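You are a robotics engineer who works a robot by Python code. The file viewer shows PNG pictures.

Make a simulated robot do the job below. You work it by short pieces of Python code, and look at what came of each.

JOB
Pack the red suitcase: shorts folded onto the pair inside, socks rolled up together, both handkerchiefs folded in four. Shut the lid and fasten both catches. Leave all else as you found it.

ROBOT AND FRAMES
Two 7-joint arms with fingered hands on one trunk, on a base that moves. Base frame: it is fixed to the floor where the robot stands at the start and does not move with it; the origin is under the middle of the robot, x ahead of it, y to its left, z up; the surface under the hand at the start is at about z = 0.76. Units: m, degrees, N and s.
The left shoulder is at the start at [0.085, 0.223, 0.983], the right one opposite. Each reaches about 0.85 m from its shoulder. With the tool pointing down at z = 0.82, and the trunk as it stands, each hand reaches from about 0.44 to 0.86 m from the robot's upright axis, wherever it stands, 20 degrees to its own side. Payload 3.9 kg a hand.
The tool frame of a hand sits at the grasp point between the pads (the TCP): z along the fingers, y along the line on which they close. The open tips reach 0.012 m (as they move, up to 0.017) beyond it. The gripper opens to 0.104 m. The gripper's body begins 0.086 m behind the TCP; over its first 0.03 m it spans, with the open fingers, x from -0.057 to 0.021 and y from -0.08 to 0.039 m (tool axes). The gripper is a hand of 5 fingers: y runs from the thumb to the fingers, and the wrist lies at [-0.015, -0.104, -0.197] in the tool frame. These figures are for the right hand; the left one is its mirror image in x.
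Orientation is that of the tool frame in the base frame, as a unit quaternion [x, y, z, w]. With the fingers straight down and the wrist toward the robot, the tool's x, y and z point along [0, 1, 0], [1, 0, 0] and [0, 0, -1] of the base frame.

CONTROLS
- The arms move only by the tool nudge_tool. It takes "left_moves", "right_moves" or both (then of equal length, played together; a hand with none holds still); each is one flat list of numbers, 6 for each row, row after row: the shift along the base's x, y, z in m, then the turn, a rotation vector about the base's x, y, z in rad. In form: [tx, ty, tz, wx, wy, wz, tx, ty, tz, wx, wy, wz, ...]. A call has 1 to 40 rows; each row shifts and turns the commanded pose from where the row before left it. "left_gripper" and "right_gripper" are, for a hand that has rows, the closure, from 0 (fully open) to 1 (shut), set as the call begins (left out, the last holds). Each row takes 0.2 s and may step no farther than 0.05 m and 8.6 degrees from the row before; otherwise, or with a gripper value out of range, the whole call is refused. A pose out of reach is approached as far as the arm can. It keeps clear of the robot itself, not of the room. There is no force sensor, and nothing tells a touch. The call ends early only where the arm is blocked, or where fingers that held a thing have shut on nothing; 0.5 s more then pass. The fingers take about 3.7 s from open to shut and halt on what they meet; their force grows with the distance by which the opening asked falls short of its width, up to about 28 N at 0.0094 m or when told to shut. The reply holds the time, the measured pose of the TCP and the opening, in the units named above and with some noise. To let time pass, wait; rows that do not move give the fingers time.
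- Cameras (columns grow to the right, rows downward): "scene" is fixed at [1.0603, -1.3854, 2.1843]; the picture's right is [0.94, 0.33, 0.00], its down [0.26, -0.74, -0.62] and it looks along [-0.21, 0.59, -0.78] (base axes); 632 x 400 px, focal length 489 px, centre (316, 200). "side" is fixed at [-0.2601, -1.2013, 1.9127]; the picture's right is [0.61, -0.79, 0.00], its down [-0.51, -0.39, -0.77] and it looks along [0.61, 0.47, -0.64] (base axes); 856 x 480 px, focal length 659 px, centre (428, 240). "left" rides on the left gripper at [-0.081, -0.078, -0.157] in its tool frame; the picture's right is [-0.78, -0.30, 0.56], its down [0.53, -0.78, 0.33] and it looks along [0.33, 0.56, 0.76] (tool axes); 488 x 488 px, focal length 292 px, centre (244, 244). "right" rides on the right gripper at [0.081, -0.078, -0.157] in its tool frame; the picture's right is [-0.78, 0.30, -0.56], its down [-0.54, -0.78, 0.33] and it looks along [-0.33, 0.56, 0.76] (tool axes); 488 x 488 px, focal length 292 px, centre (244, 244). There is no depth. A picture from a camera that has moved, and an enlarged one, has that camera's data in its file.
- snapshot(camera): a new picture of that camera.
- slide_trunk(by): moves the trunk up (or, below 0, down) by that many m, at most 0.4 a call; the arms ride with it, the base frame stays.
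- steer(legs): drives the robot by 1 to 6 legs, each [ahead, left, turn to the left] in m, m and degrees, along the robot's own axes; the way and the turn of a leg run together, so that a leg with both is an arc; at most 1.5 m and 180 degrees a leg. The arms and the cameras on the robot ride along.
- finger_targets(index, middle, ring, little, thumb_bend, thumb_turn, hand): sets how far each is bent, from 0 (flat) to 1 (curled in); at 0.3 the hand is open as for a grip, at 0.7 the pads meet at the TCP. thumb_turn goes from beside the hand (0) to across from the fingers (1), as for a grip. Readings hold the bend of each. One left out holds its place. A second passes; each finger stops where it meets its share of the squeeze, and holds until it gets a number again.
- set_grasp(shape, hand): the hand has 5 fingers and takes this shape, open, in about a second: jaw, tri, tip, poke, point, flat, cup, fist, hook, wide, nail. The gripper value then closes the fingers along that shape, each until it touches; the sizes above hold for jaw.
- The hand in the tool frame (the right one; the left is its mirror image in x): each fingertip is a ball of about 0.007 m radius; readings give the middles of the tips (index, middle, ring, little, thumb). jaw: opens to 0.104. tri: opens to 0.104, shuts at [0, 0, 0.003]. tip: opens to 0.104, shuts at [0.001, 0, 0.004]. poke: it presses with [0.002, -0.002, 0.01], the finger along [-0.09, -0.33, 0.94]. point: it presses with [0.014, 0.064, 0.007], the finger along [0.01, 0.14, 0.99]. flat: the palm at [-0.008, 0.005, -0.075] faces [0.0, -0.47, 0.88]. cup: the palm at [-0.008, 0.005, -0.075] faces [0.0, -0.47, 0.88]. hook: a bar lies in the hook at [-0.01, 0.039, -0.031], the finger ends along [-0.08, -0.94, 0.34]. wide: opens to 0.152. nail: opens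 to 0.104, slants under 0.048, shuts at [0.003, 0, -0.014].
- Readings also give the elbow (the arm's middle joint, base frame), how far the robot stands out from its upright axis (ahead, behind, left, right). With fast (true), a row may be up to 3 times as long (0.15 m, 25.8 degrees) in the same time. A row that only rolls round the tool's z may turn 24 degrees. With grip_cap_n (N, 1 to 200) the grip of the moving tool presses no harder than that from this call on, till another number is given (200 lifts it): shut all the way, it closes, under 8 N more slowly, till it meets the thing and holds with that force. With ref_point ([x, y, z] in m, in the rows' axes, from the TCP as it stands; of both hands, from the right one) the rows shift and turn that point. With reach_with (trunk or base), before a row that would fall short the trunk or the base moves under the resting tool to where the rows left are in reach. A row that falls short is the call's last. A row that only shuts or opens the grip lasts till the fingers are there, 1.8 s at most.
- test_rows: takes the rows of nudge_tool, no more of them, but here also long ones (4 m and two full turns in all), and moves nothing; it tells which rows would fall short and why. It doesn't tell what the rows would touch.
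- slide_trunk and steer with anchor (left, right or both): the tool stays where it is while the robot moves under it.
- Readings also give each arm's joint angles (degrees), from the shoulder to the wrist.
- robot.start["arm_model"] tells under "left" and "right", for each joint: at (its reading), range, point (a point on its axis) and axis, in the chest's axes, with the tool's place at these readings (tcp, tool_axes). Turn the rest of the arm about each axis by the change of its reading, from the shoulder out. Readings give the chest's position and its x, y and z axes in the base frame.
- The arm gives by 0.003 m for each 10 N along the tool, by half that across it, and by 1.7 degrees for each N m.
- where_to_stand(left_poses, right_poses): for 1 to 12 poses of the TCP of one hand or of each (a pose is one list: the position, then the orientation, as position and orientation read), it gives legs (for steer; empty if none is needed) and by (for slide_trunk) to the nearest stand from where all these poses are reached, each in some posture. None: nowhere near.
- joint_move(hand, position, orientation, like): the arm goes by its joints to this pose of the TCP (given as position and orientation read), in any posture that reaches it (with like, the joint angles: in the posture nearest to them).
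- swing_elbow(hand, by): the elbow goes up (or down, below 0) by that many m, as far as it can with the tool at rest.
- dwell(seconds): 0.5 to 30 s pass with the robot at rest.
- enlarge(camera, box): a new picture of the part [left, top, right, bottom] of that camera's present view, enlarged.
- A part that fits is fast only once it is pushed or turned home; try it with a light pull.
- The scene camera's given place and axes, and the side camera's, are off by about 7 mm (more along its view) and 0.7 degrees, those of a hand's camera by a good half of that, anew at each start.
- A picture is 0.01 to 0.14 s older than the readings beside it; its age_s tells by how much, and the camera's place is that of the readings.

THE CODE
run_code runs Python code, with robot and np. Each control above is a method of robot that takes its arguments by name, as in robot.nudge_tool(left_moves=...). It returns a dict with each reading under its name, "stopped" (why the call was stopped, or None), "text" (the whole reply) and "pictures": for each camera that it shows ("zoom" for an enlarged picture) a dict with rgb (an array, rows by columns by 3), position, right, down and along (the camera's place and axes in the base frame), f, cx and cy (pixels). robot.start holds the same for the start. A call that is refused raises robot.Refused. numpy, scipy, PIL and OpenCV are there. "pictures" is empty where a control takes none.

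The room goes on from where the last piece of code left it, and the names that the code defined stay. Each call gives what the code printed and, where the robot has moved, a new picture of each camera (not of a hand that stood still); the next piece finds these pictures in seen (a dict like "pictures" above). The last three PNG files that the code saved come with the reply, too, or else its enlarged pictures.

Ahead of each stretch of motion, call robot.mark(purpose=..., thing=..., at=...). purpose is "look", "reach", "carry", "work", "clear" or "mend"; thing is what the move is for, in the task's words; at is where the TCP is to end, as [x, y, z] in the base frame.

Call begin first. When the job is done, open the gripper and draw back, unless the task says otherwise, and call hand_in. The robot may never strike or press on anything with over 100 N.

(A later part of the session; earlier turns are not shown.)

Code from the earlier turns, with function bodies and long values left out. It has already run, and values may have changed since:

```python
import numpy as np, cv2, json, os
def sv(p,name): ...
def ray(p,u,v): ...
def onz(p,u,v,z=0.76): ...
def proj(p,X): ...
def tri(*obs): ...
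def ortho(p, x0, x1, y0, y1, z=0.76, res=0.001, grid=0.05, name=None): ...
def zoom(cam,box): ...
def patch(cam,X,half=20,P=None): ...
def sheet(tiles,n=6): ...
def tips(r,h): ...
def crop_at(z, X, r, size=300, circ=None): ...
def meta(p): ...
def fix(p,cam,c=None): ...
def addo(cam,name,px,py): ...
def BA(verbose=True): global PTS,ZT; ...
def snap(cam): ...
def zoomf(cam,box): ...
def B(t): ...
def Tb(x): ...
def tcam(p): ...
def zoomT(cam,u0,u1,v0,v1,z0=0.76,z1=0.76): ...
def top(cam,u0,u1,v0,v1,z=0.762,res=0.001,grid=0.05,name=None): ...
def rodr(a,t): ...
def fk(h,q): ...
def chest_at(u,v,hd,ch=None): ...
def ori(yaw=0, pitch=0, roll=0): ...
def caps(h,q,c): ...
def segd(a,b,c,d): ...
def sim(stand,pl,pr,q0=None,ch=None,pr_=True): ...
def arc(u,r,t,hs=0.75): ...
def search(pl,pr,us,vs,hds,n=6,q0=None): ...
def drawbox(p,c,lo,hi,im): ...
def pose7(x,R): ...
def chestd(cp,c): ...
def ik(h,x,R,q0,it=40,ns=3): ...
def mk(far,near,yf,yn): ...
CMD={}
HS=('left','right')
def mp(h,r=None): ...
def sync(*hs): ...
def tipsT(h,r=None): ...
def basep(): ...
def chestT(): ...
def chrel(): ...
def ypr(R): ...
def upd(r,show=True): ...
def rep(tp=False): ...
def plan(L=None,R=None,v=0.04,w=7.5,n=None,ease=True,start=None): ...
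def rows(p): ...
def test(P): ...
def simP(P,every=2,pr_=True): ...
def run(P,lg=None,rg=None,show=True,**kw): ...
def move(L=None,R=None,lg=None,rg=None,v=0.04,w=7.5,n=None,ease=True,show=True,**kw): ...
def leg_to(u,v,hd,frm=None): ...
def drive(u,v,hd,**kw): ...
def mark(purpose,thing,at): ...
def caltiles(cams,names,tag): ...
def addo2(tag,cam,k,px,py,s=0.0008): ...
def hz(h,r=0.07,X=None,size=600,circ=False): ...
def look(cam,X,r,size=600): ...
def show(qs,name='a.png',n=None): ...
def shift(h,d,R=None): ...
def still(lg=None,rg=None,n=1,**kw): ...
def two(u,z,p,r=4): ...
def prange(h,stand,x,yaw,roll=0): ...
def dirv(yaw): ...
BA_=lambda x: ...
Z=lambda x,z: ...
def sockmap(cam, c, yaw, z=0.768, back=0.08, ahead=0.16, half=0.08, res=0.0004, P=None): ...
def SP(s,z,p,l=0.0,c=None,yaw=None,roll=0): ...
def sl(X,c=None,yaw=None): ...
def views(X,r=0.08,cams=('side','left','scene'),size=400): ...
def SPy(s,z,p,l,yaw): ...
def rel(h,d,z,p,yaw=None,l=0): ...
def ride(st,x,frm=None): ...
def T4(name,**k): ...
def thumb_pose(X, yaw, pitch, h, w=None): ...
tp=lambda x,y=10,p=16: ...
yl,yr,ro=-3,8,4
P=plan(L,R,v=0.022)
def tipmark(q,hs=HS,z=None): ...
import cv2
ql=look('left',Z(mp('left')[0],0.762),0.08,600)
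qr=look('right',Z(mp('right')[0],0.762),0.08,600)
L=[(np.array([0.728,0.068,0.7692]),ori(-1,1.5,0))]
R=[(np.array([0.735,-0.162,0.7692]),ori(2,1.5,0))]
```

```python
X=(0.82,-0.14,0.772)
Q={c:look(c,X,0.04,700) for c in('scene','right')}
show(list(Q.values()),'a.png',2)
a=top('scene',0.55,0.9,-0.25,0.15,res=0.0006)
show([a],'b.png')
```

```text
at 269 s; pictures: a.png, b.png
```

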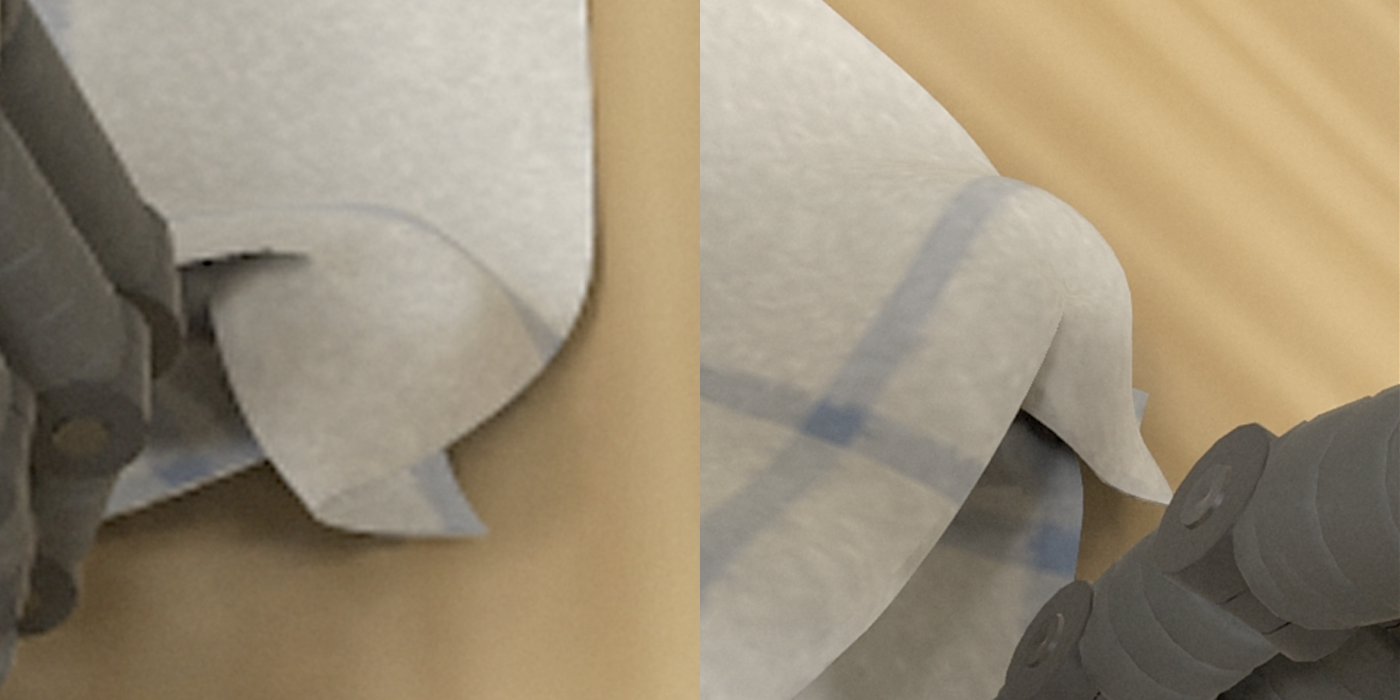

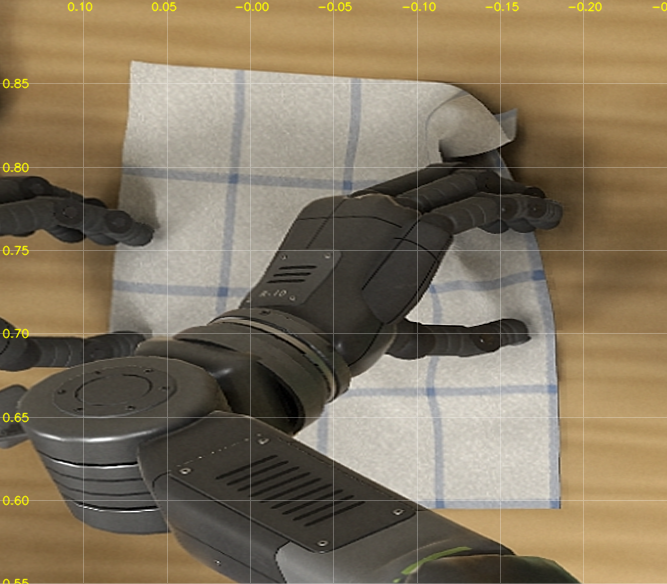

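```python
L=[(np.array([0.728,0.066,0.7695]),ori(-1,6,0))]
R=[(np.array([0.734,-0.161,0.7695]),ori(2,6,0))]
mark('work','white handkerchief (first fold)',R[-1][0])
move(L,R,lg=1,rg=1,n=10,ease=False)
L=[(np.array([0.73,0.065,0.82]),ori(0,6,0))]
R=[(np.array([0.734,-0.160,0.82]),ori(0,6,0))]
move(L,R,v=0.015)
show([hz(h,0.07) for h in HS]+[look(c,(0.735,-0.04,0.79),0.19,600) for c in('side','scene')],'a.png',2)
```

```text
t=271.8 base [ 0.092 -0.104  0.6  ] trunk [-0.121, 0.271]
  left [0.7282 0.0643 0.774 ] [-1.   5.6 -0.2] err [ 0.2 -1.7  4.5] w 0.0 q [ 109   40 -101  100   52  -62   71] bend [0.7, 0.71, 0.72, 0.72, 0.7, 1.0]
  right [ 0.7352 -0.1599  0.7741] [2.3 6.2 0.2] err [1.2 1.1 4.6] w 0.0 q [ 107   28  -98   95 -131   68 -104] bend [0.72, 0.71, 0.71, 0.72, 0.69, 1.0]
t=273.3 base [ 0.091 -0.104  0.6  ] trunk [-0.121, 0.271]
  left [0.7309 0.0643 0.8201] [-0.1  5.9 -0.3] err [ 0.9 -0.7  0.1] w 0.0 q [114  40 -99 100  57 -66  69] bend [0.7, 0.71, 0.71, 0.71, 0.7, 1.0]
  right [ 0.7346 -0.16    0.8192] [0.1 6.  0.1] err [ 0.6  0.  -0.8] w 0.0 q [ 111   28  -95   96 -126   73 -104] bend [0.71, 0.71, 0.71, 0.72, 0.7, 1.0]
at 273 s; pictures: scene, right, left, side, a.png
```

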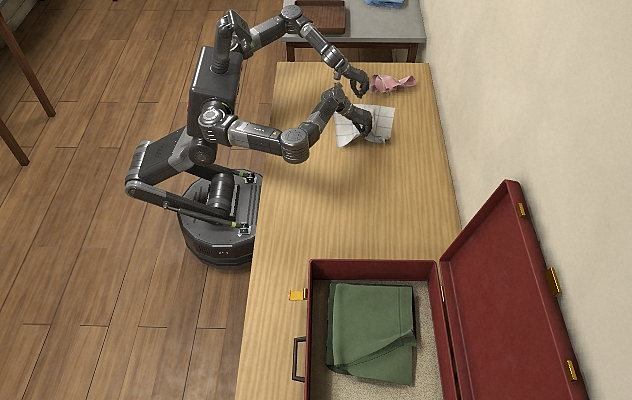

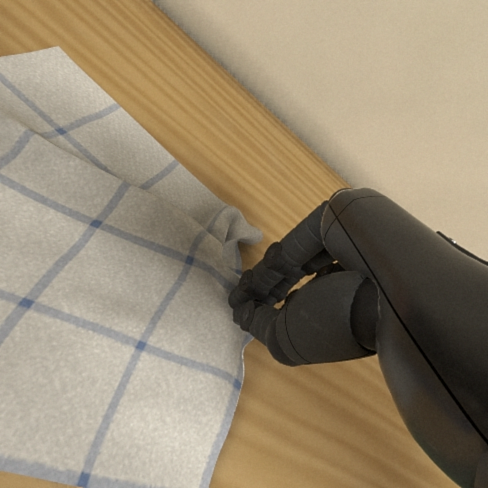

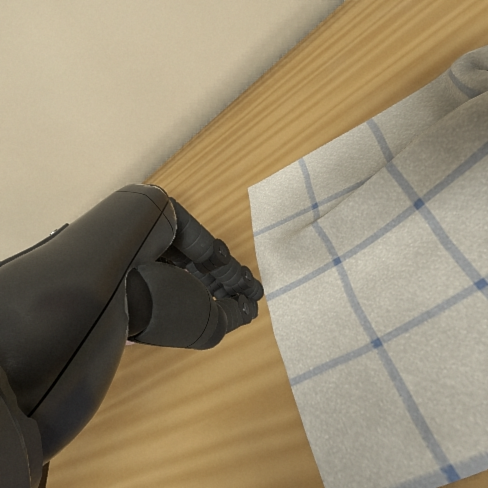

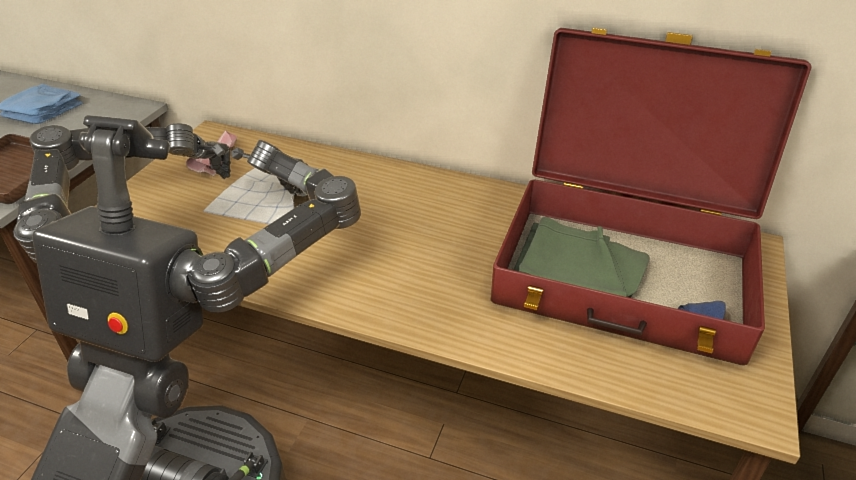

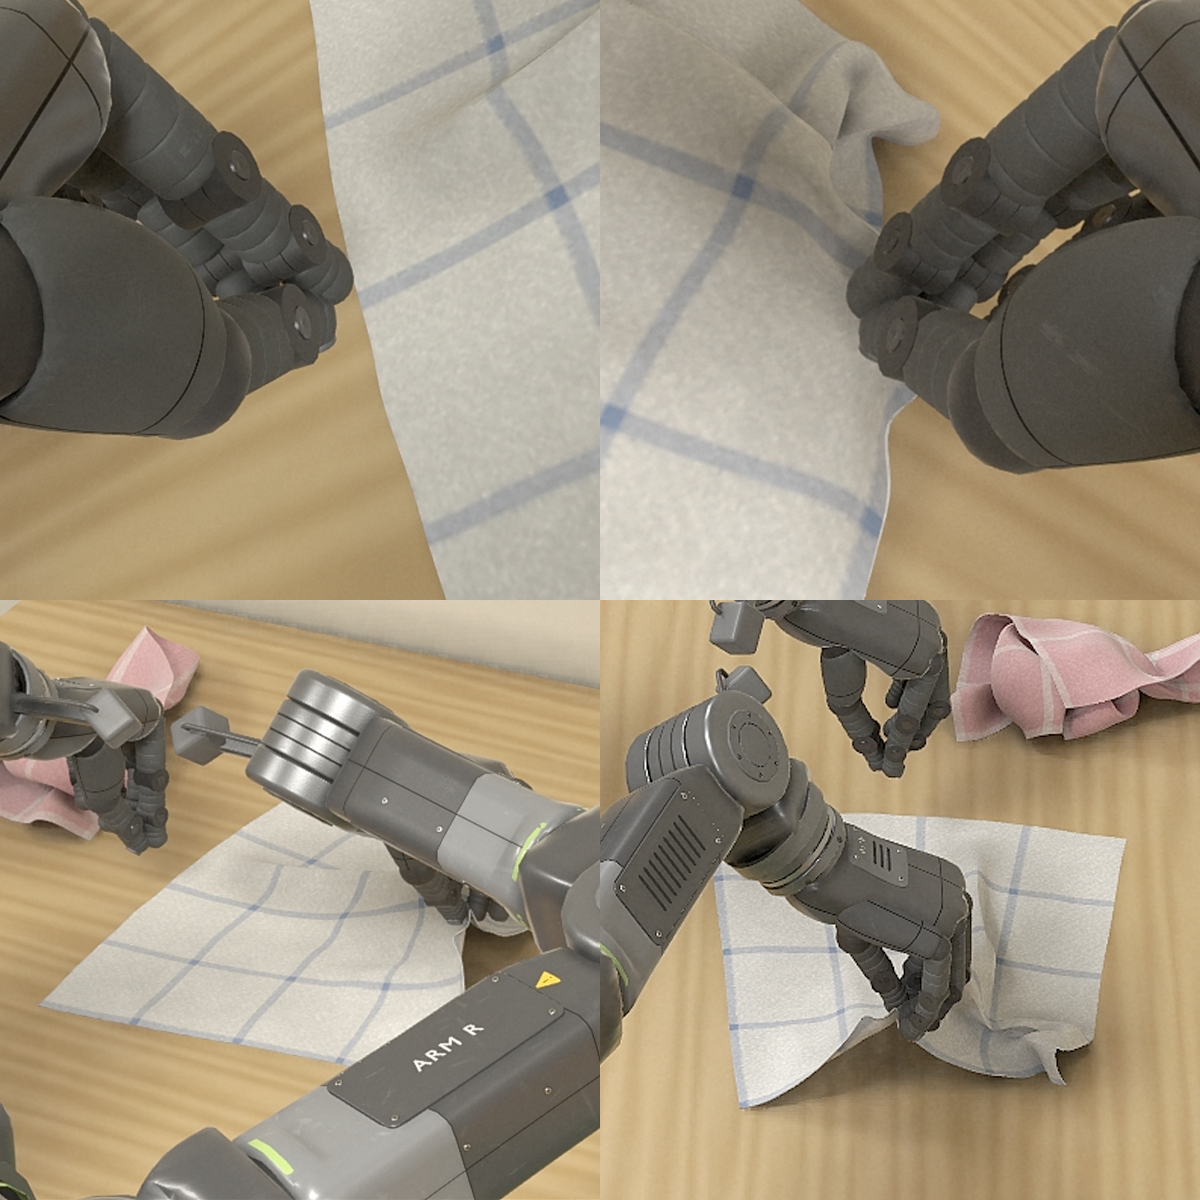

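```python
a=top('scene',0.55,0.9,-0.25,0.15,res=0.0006);b=top('side',0.55,0.9,-0.25,0.15,res=0.0006)
show([b,a],'b.png')
X=(0.81,-0.14,0.775)
Q={c:look(c,X,0.055,700) for c in('scene','right')}
Q['r2']=hz('right',0.035,size=700);Q['s2']=look('scene',mp('right')[0],0.045,700)
show(list(Q.values()),'a.png',2)
ql=tcam(snap('left'))
print(onz(ql,268,299,0.762),onz(ql,337,261,0.763))
```

```text
[0.7546 0.0744 0.762 ] [0.7524 0.0087 0.763 ]
at 274 s; pictures: b.png, a.png
```

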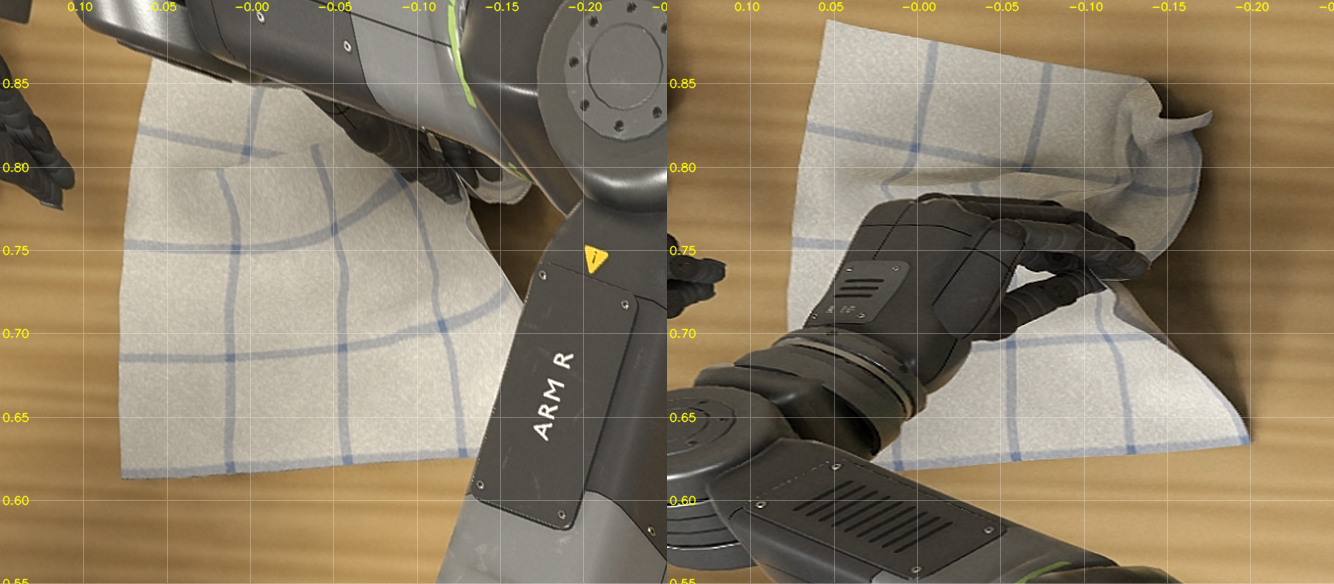

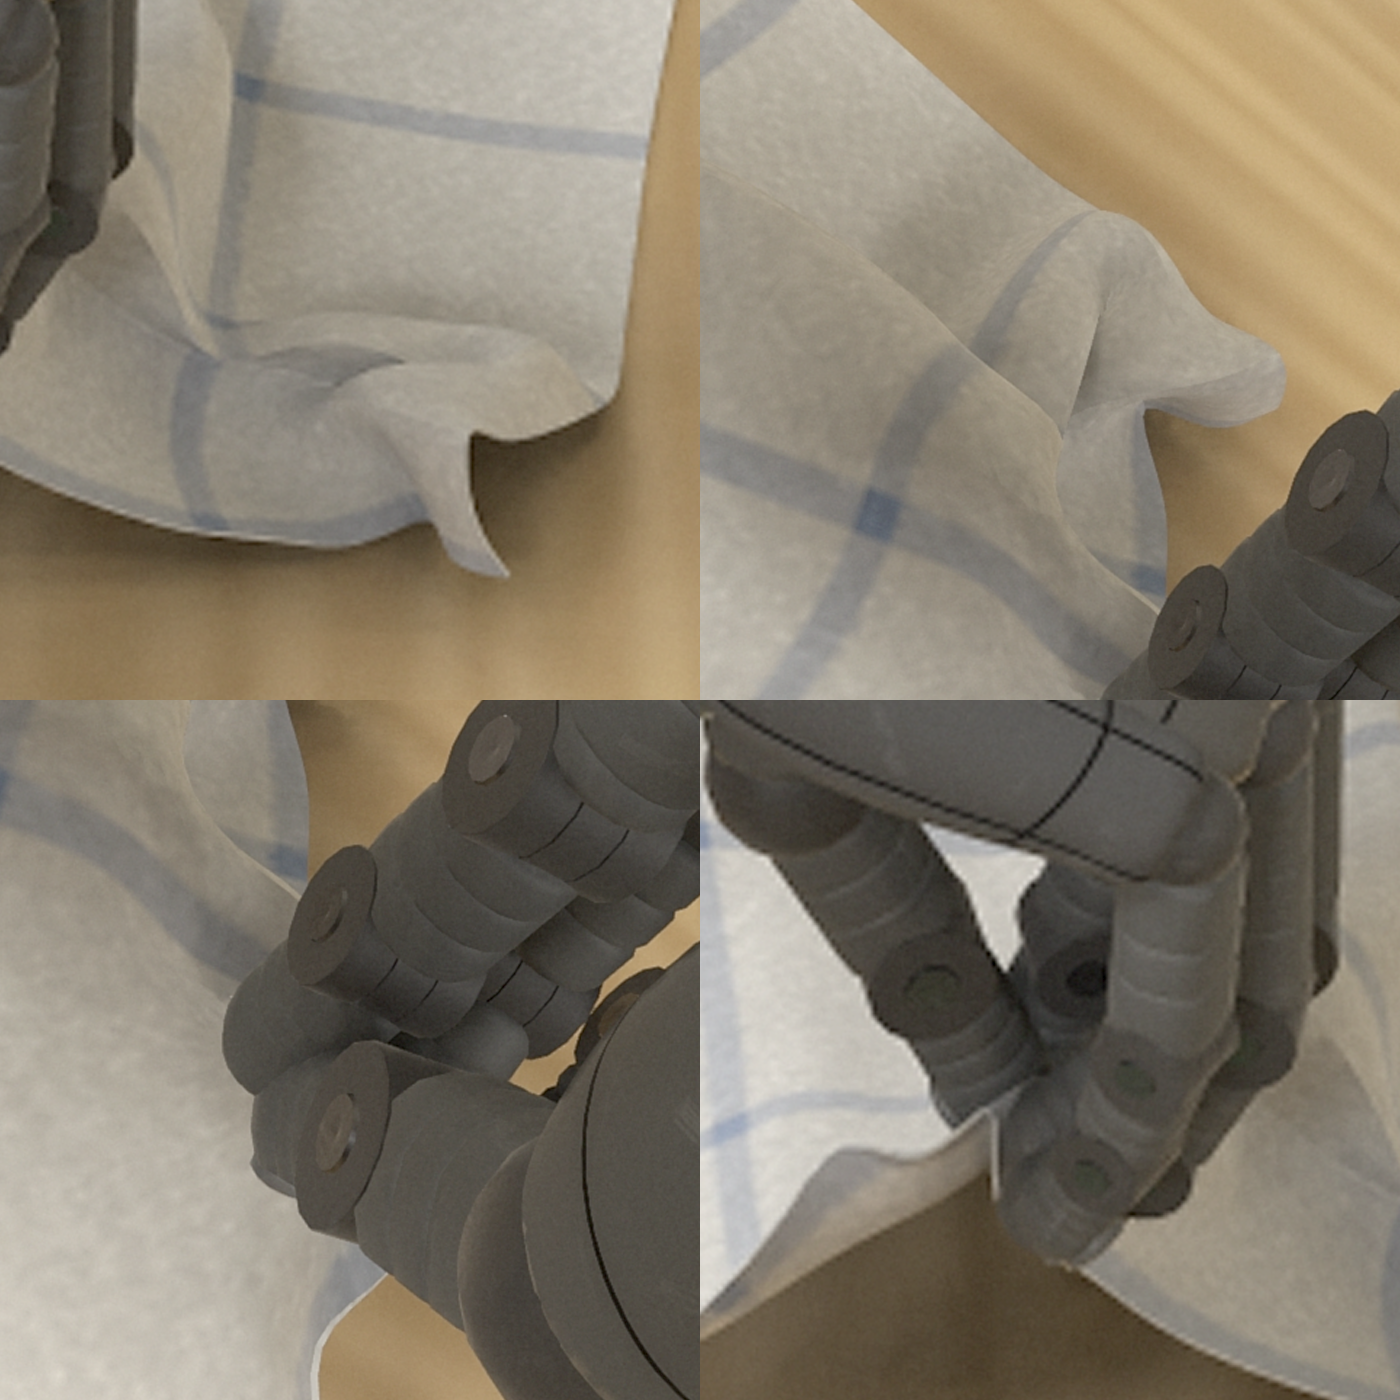

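```python
L=[(np.array([0.745,0.058,0.808]),ori(-2,3,-2)),(np.array([0.7535,0.050,0.788]),ori(-3,1,-2))]
P=plan(L=L,v=0.02,n=9);print(simP(P,pr_=False))
P2=plan(L=[(np.array([0.7535,0.050,0.7692]),ori(-3,1,-1))],R=[(np.array([0.734,-0.168,0.835]),ori(2,3,2))],v=0.012,start={'left':L[-1],'right':CMD['right']})
print(simP(P2,pr_=False))
```

```text
[np.float64(4.3788163073084844e-14), np.float64(0.008124258979089648), np.float64(0.24260992170910606)]
[np.float64(5.42661945428365e-13), np.float64(0.012186934405938956), np.float64(0.24304503055245125)]
at 274 s; pictures: none, as the robot has not moved
```

```python
L=[(np.array([0.745,0.060,0.81]),ori(-2,3,-1)),(np.array([0.7535,0.050,0.786]),ori(-3,1,-1))]
R=[(np.array([0.734,-0.160,0.826]),ori(2,4,6)),(np.array([0.734,-0.160,0.832]),ori(3,3,9))]
P=plan(L,R,v=0.02,n=9);print(simP(P,pr_=False))
mark('mend','white handkerchief middle line',L[-1][0])
run(P,lg=0.52)
ql=look('left',Z(mp('left')[0],0.762),0.08,600)
show([tipmark(ql,['left']),look('scene',(0.81,-0.14,0.775),0.06,600),look('scene',(0.735,-0.04,0.78),0.19,600),look('side',(0.735,-0.04,0.78),0.19,600)],'a.png',2)
print(tipsT('left'))
```

```text
[np.float64(4.801918941525263e-14), np.float64(0.010312832122398776), np.float64(0.24406896642013015)]
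t=276.8 base [ 0.092 -0.104  0.6  ] trunk [-0.121, 0.271]
  left [0.7541 0.0498 0.7851] [-2.9  1.  -1.1] err [ 0.6 -0.2 -0.9] w 0.0495 q [110  35 -98  90  62 -61  60] bend [0.51, 0.51, 0.51, 0.51, 0.51, 1.0]
  right [ 0.735  -0.1603  0.8311] [2.8 3.1 8.8] err [ 1.  -0.3 -0.9] w 0.0 q [ 110   32  -91   95 -119   66 -110] bend [0.71, 0.71, 0.71, 0.72, 0.7, 1.0]
[[0.7854 0.0419 0.7821]
 [0.7868 0.0592 0.7811]
 [0.789  0.076  0.7852]
 [0.7897 0.0895 0.797 ]
 [0.7208 0.0514 0.7813]]
at 277 s; pictures: scene, right, left, side, a.png
```

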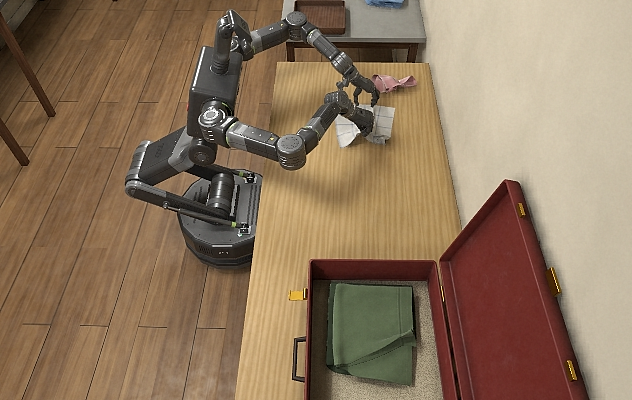

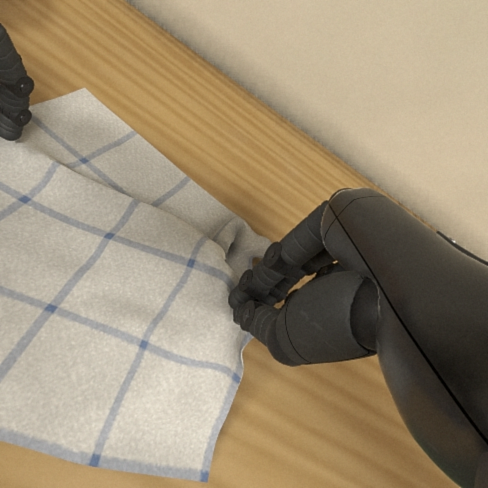

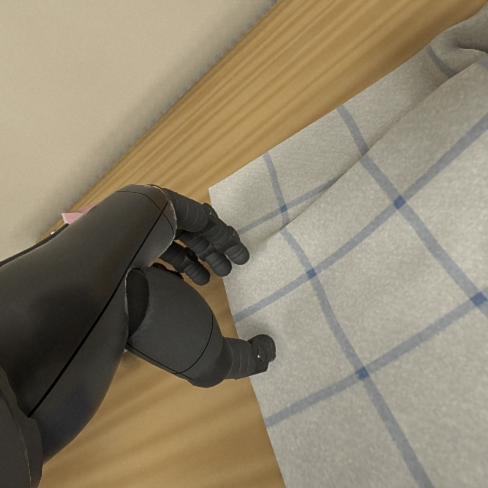

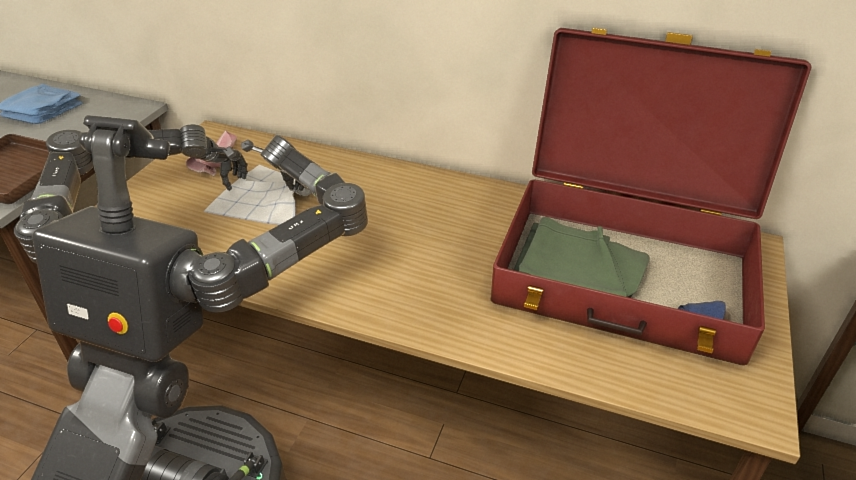

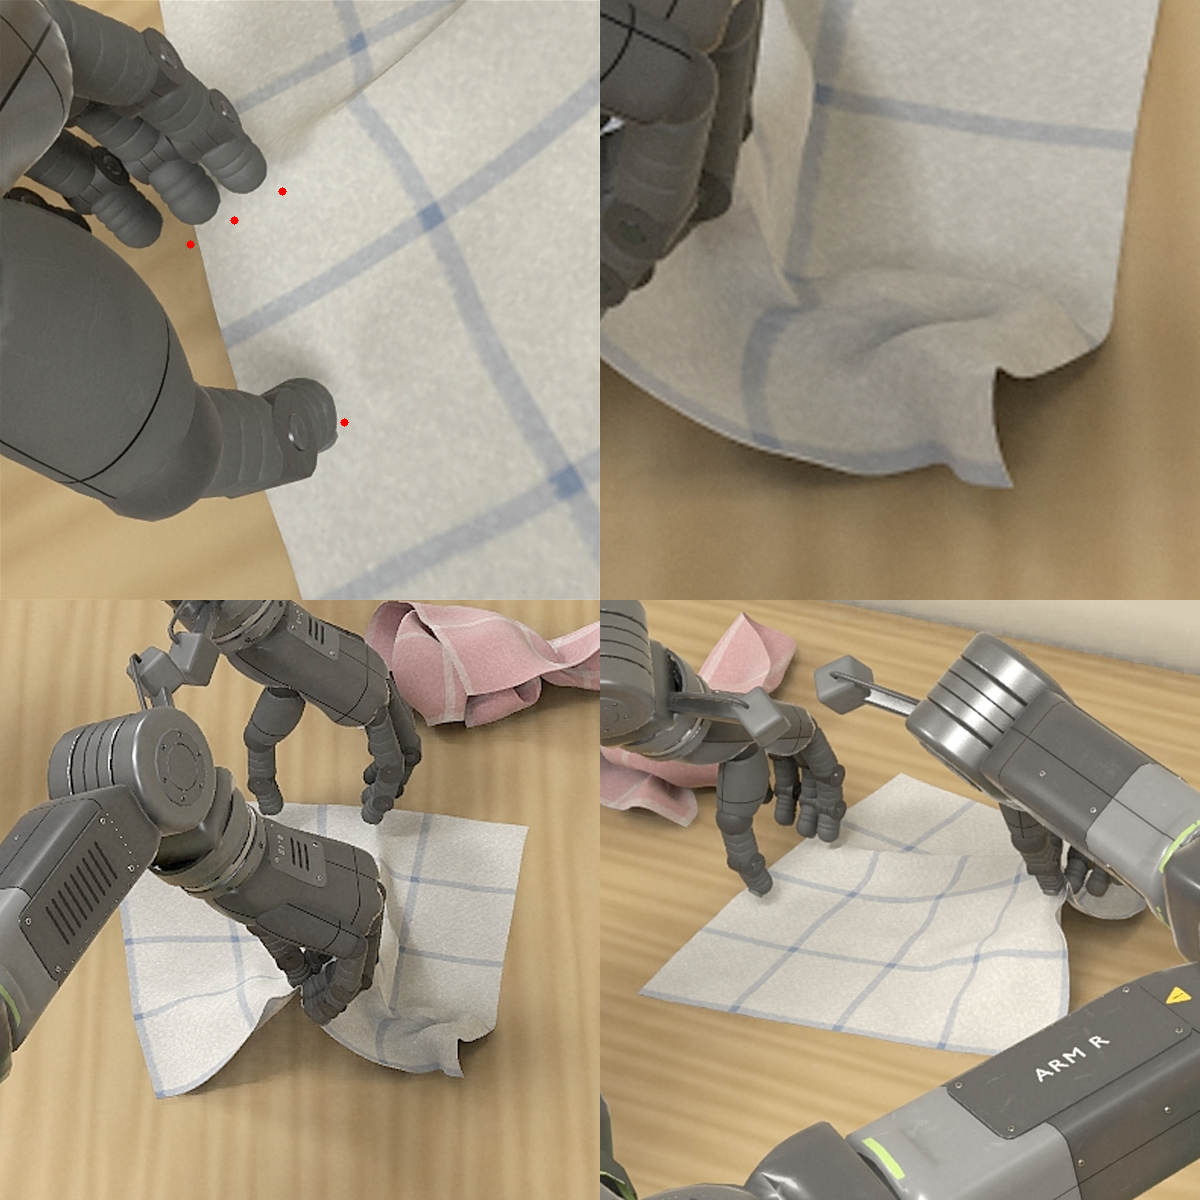

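```python
move(L=[(np.array([0.752,0.050,0.7692]),ori(-3,1,0))],v=0.012,show=False)
L=[(np.array([0.742,0.050,0.7692]),ori(-3,1,0)),(np.array([0.724,0.050,0.7692]),ori(-3,1,0))]
R=[(np.array([0.718,-0.168,0.815]),ori(0,3,7)),(np.array([0.692,-0.175,0.779]),ori(-2,2,2))]
P=plan(L,R,v=0.015);print(simP(P,pr_=False))
mark('mend','white handkerchief',R[-1][0])
run(P)
move(R=[(np.array([0.70,-0.171,0.784]),ori(-2,1.5,1)),(np.array([0.712,-0.168,0.787]),ori(-2,1,1))],rg=0.52,n=8,ease=False)
qr=look('right',Z(mp('right')[0],0.762),0.08,600)
show([tipmark(qr,['right']),look('scene',(0.81,-0.14,0.775),0.08,600),look('scene',(0.72,-0.05,0.78),0.19,600),look('side',(0.72,-0.05,0.78),0.19,600)],'a.png',2)
```

```text
[np.float64(1.0757464713280384e-14), np.float64(0.020195130686923395), np.float64(0.2402750941213443)]
t=279.5 base [ 0.092 -0.104  0.6  ] trunk [-0.121, 0.271]
  left [0.7264 0.0487 0.7721] [-3.   0.8 -0.4] err [ 2.4 -1.3  2.9] w 0.0501 q [ 110   38 -100   97   59  -63   66] bend [0.51, 0.51, 0.51, 0.51, 0.5, 1.0]
  right [ 0.693  -0.1755  0.7784] [-2.   2.2  1.8] err [ 1.  -0.5 -0.6] w 0.0 q [ 108   32  -96  104 -128   75  -98] bend [0.71, 0.71, 0.71, 0.72, 0.7, 1.0]
t=281.6 base [ 0.092 -0.104  0.6  ] trunk [-0.121, 0.271]
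  left [0.7255 0.0487 0.7722] [-3.   0.8 -0.5] err [ 1.5 -1.3  3. ] w 0.0504 q [ 110   38 -100   97   59  -63   66] bend [0.51, 0.51, 0.51, 0.51, 0.5, 1.0]
  right [ 0.7127 -0.1687  0.7868] [-2.   1.3  1. ] err [ 0.7 -0.7 -0.2] w 0.0492 q [ 109   29  -96   98 -124   74 -102] bend [0.51, 0.51, 0.51, 0.5, 0.53, 1.0]
at 282 s; pictures: scene, right, left, side, a.png
```

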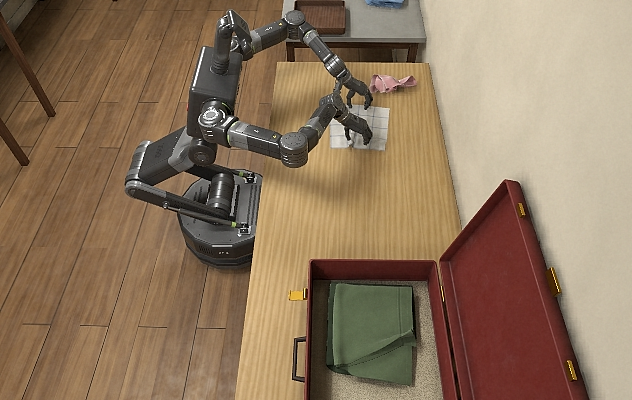

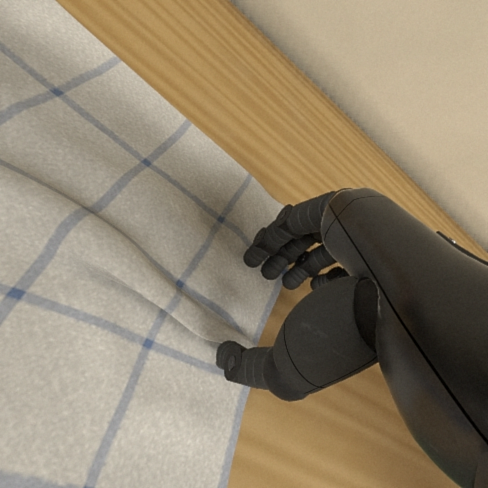

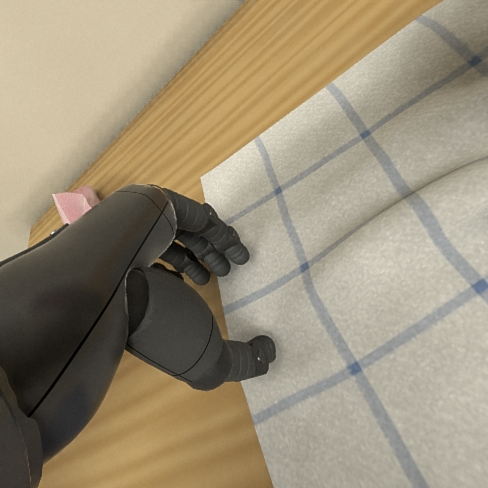

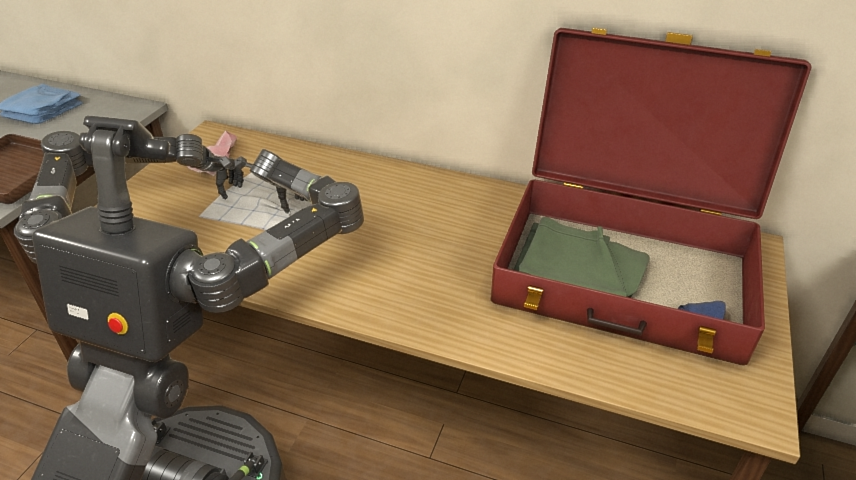

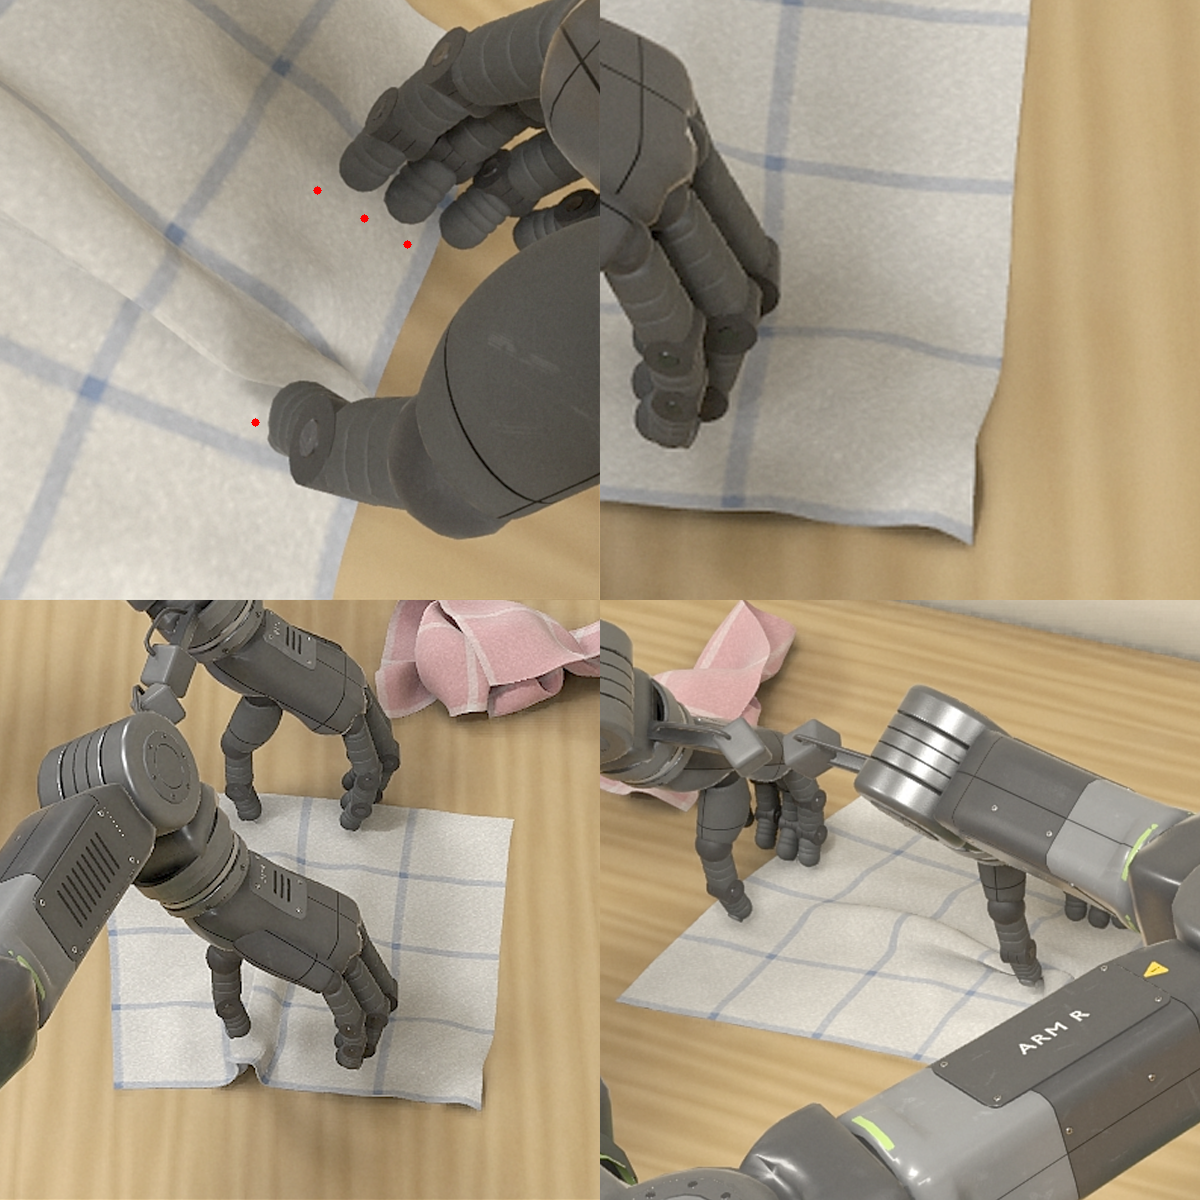

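```python
a=top('scene',0.56,0.88,-0.23,0.11,res=0.0005,grid=0.02);b=top('right',0.56,0.88,-0.23,0.11,res=0.0005,grid=0.02)
show([b,a],'b.png')
q=look('scene',(0.70,-0.19,0.765),0.06,800);show([q],'a.png')
print(tipsT('right'))
```

```text
[[ 0.7448 -0.1634  0.7842]
 [ 0.7448 -0.1808  0.783 ]
 [ 0.7447 -0.1975  0.786 ]
 [ 0.7462 -0.2132  0.7989]
 [ 0.6795 -0.1673  0.7823]]
at 282 s; pictures: b.png, a.png
```

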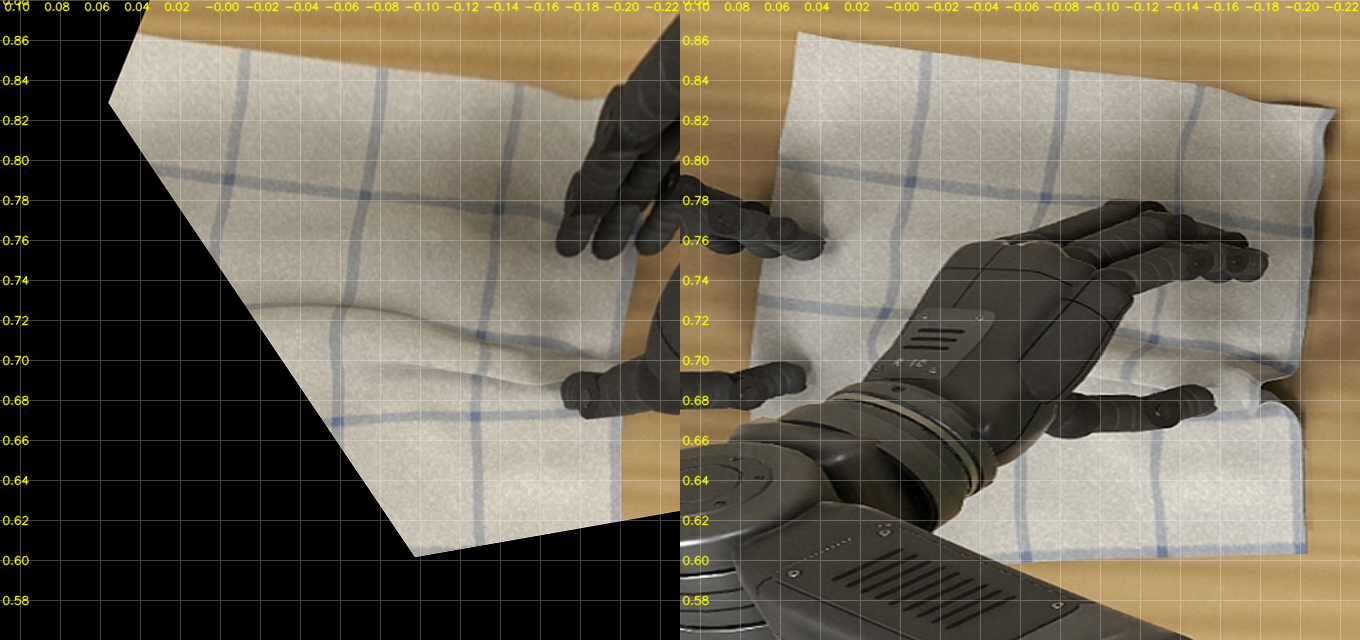

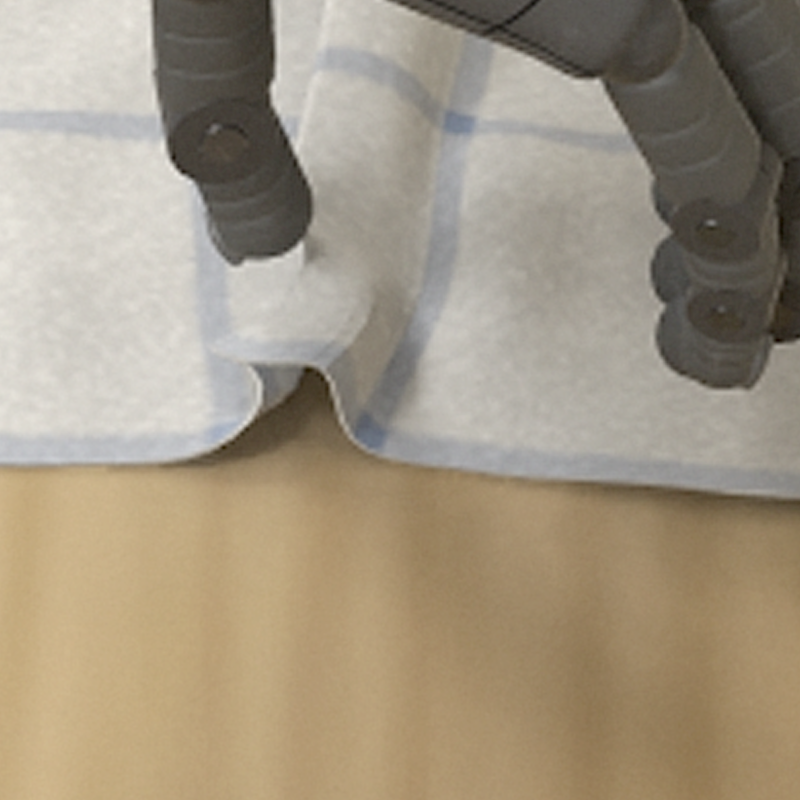

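```python
W=[(np.array([0.705,-0.172,0.795]),ori(-2,1,0)),(np.array([0.695,-0.175,0.790]),ori(-2,1,0)),(np.array([0.695,-0.175,0.7695]),ori(-2,0.8,0))]
mark('mend','white handkerchief pleat',W[-1][0])
move(R=W,rg=0.41,n=6)
print(tipsT('right'))
move(R=[(np.array([0.695,-0.176,0.7692]),ori(0,0.6,0))],rg=0.05,n=7,ease=False)
print(tipsT('right'))
a=top('scene',0.56,0.88,-0.23,0.11,res=0.0005,grid=0.02);b=top('right',0.56,0.88,-0.23,0.11,res=0.0005,grid=0.02)
show([b,a],'b.png')
```

```text
t=283.0 base [ 0.092 -0.104  0.6  ] trunk [-0.121, 0.271]
  left [0.7253 0.0487 0.7722] [-2.9  0.7 -0.5] err [ 1.3 -1.3  3. ] w 0.0501 q [ 110   38 -100   97   59  -63   66] bend [0.51, 0.5, 0.51, 0.51, 0.51, 1.0]
  right [ 0.6956 -0.1756  0.7724] [-2.1  0.8  0.2] err [ 0.6 -0.6  2.9] w 0.0603 q [ 108   31  -97  102 -126   75  -99] bend [0.47, 0.46, 0.46, 0.47, 0.47, 1.0]
[[ 0.7326 -0.171   0.7692]
 [ 0.7334 -0.1884  0.7689]
 [ 0.7322 -0.2056  0.772 ]
 [ 0.7338 -0.2199  0.7844]
 [ 0.6565 -0.1743  0.7685]]
t=284.9 base [ 0.092 -0.104  0.6  ] trunk [-0.121, 0.271]
  left [0.7254 0.0486 0.772 ] [-3.   0.8 -0.5] err [ 1.4 -1.4  2.8] w 0.0504 q [ 110   38 -100   97   59  -63   66] bend [0.51, 0.51, 0.51, 0.51, 0.5, 1.0]
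  right [ 0.6955 -0.1759  0.7714] [ 0.   0.9 -0.2] err [0.5 0.1 2.2] w 0.0957 q [ 108   31  -98  102 -126   74 -101] bend [0.32, 0.33, 0.32, 0.35, 0.34, 0.97]
[[ 0.7507 -0.1701  0.7678]
 [ 0.7514 -0.1867  0.7681]
 [ 0.7524 -0.2042  0.772 ]
 [ 0.7471 -0.2175  0.7892]
 [ 0.6396 -0.1758  0.7688]]
at 285 s; pictures: scene, right, side, b.png
```

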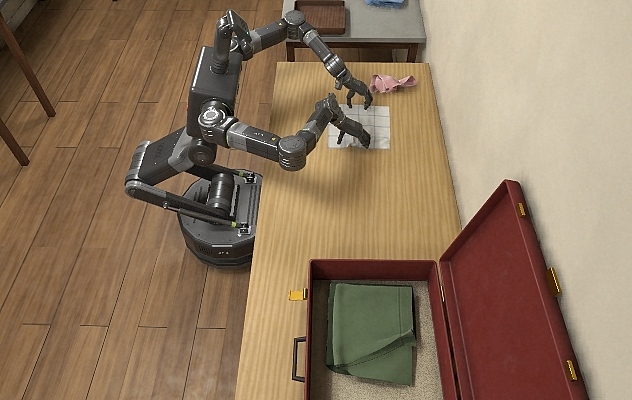

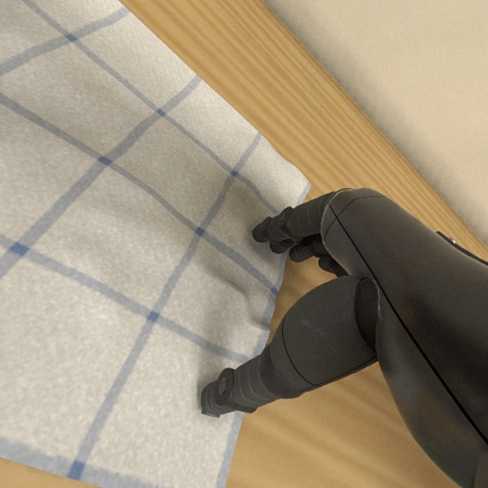

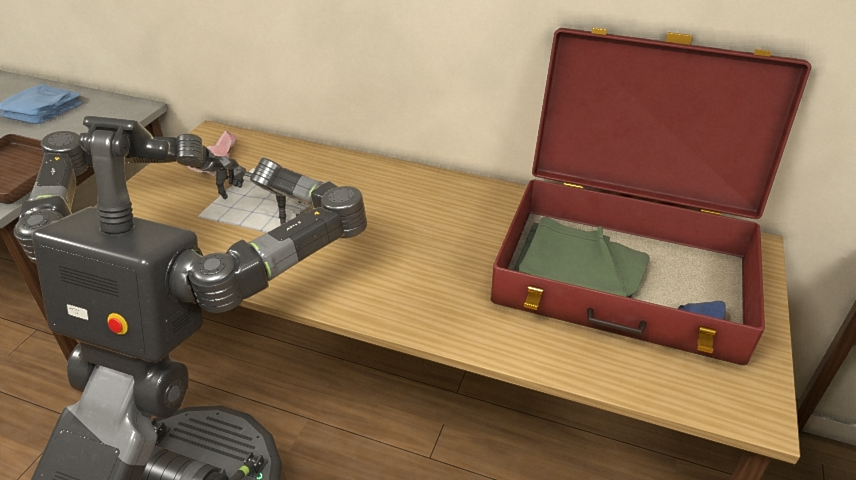

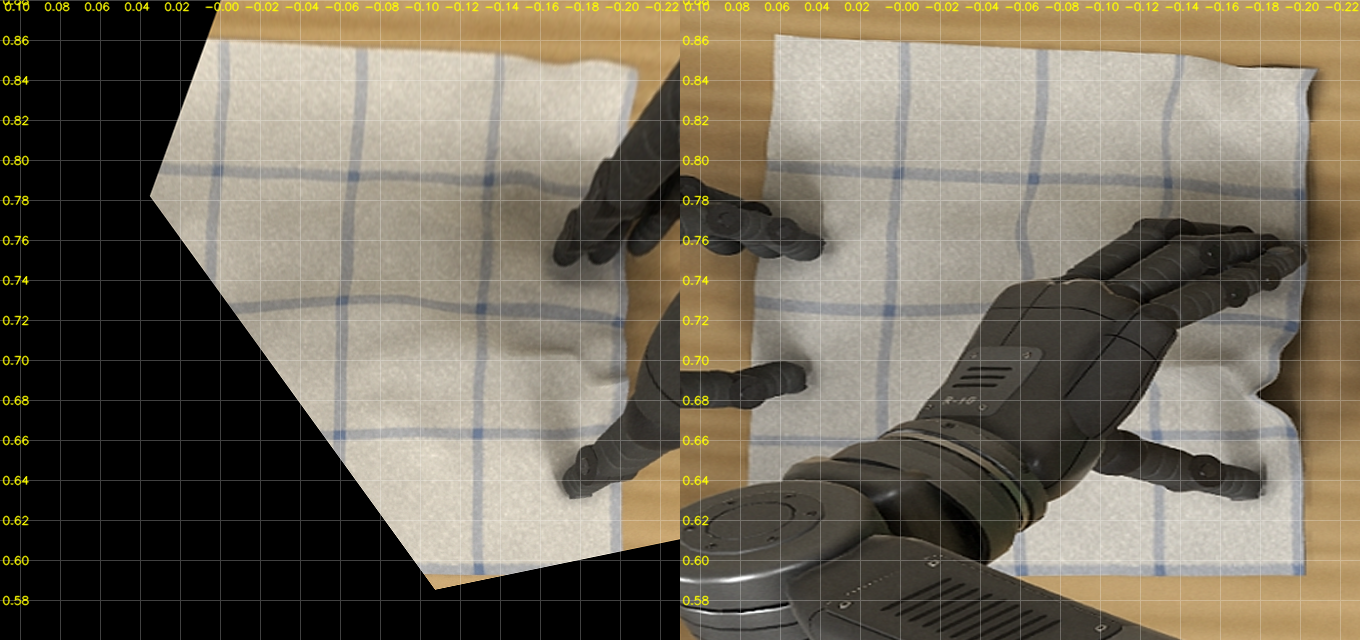

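```python
W=[(np.array([0.697,-0.175,0.785]),ori(0,0.8,0))]
mark('reach','white handkerchief middle line',(0.7245,-0.174,0.77))
move(R=W,n=2,ease=False,show=False)
W=[(np.array([0.718,-0.174,0.788]),ori(0,0.8,0)),(np.array([0.7245,-0.174,0.785]),ori(0,0.8,0))]
move(R=W,rg=0.43,n=5,show=False)
move(R=[(np.array([0.7245,-0.174,0.7688]),ori(0,0.8,0))],v=0.012)
print(tipsT('right'),tipsT('left'))
a=top('scene',0.56,0.88,-0.23,0.11,res=0.0005,grid=0.02);b=top('right',0.56,0.88,-0.23,0.11,res=0.0005,grid=0.02)
show([b,a],'b.png')
```

```text
t=288.9 base [ 0.092 -0.104  0.6  ] trunk [-0.121, 0.271]
  left [0.7251 0.0486 0.7724] [-3.   0.7 -0.5] err [ 1.1 -1.4  3.2] w 0.0498 q [ 110   38 -100   97   59  -63   66] bend [0.51, 0.51, 0.51, 0.51, 0.52, 1.0]
  right [ 0.7258 -0.1737  0.7727] [-0.1  1.  -0.2] err [1.3 0.3 3.9] w 0.0591 q [ 108   28  -97   94 -125   71 -106] bend [0.47, 0.47, 0.47, 0.48, 0.47, 1.0]
[[ 0.7631 -0.1681  0.769 ]
 [ 0.7629 -0.1851  0.7694]
 [ 0.7639 -0.201   0.773 ]
 [ 0.7608 -0.2147  0.784 ]
 [ 0.6877 -0.1737  0.769 ]] [[0.7563 0.0407 0.7691]
 [0.7573 0.058  0.7692]
 [0.76   0.0748 0.7727]
 [0.7607 0.0881 0.7845]
 [0.6932 0.05   0.7686]]
at 289 s; pictures: scene, right, side, b.png
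```

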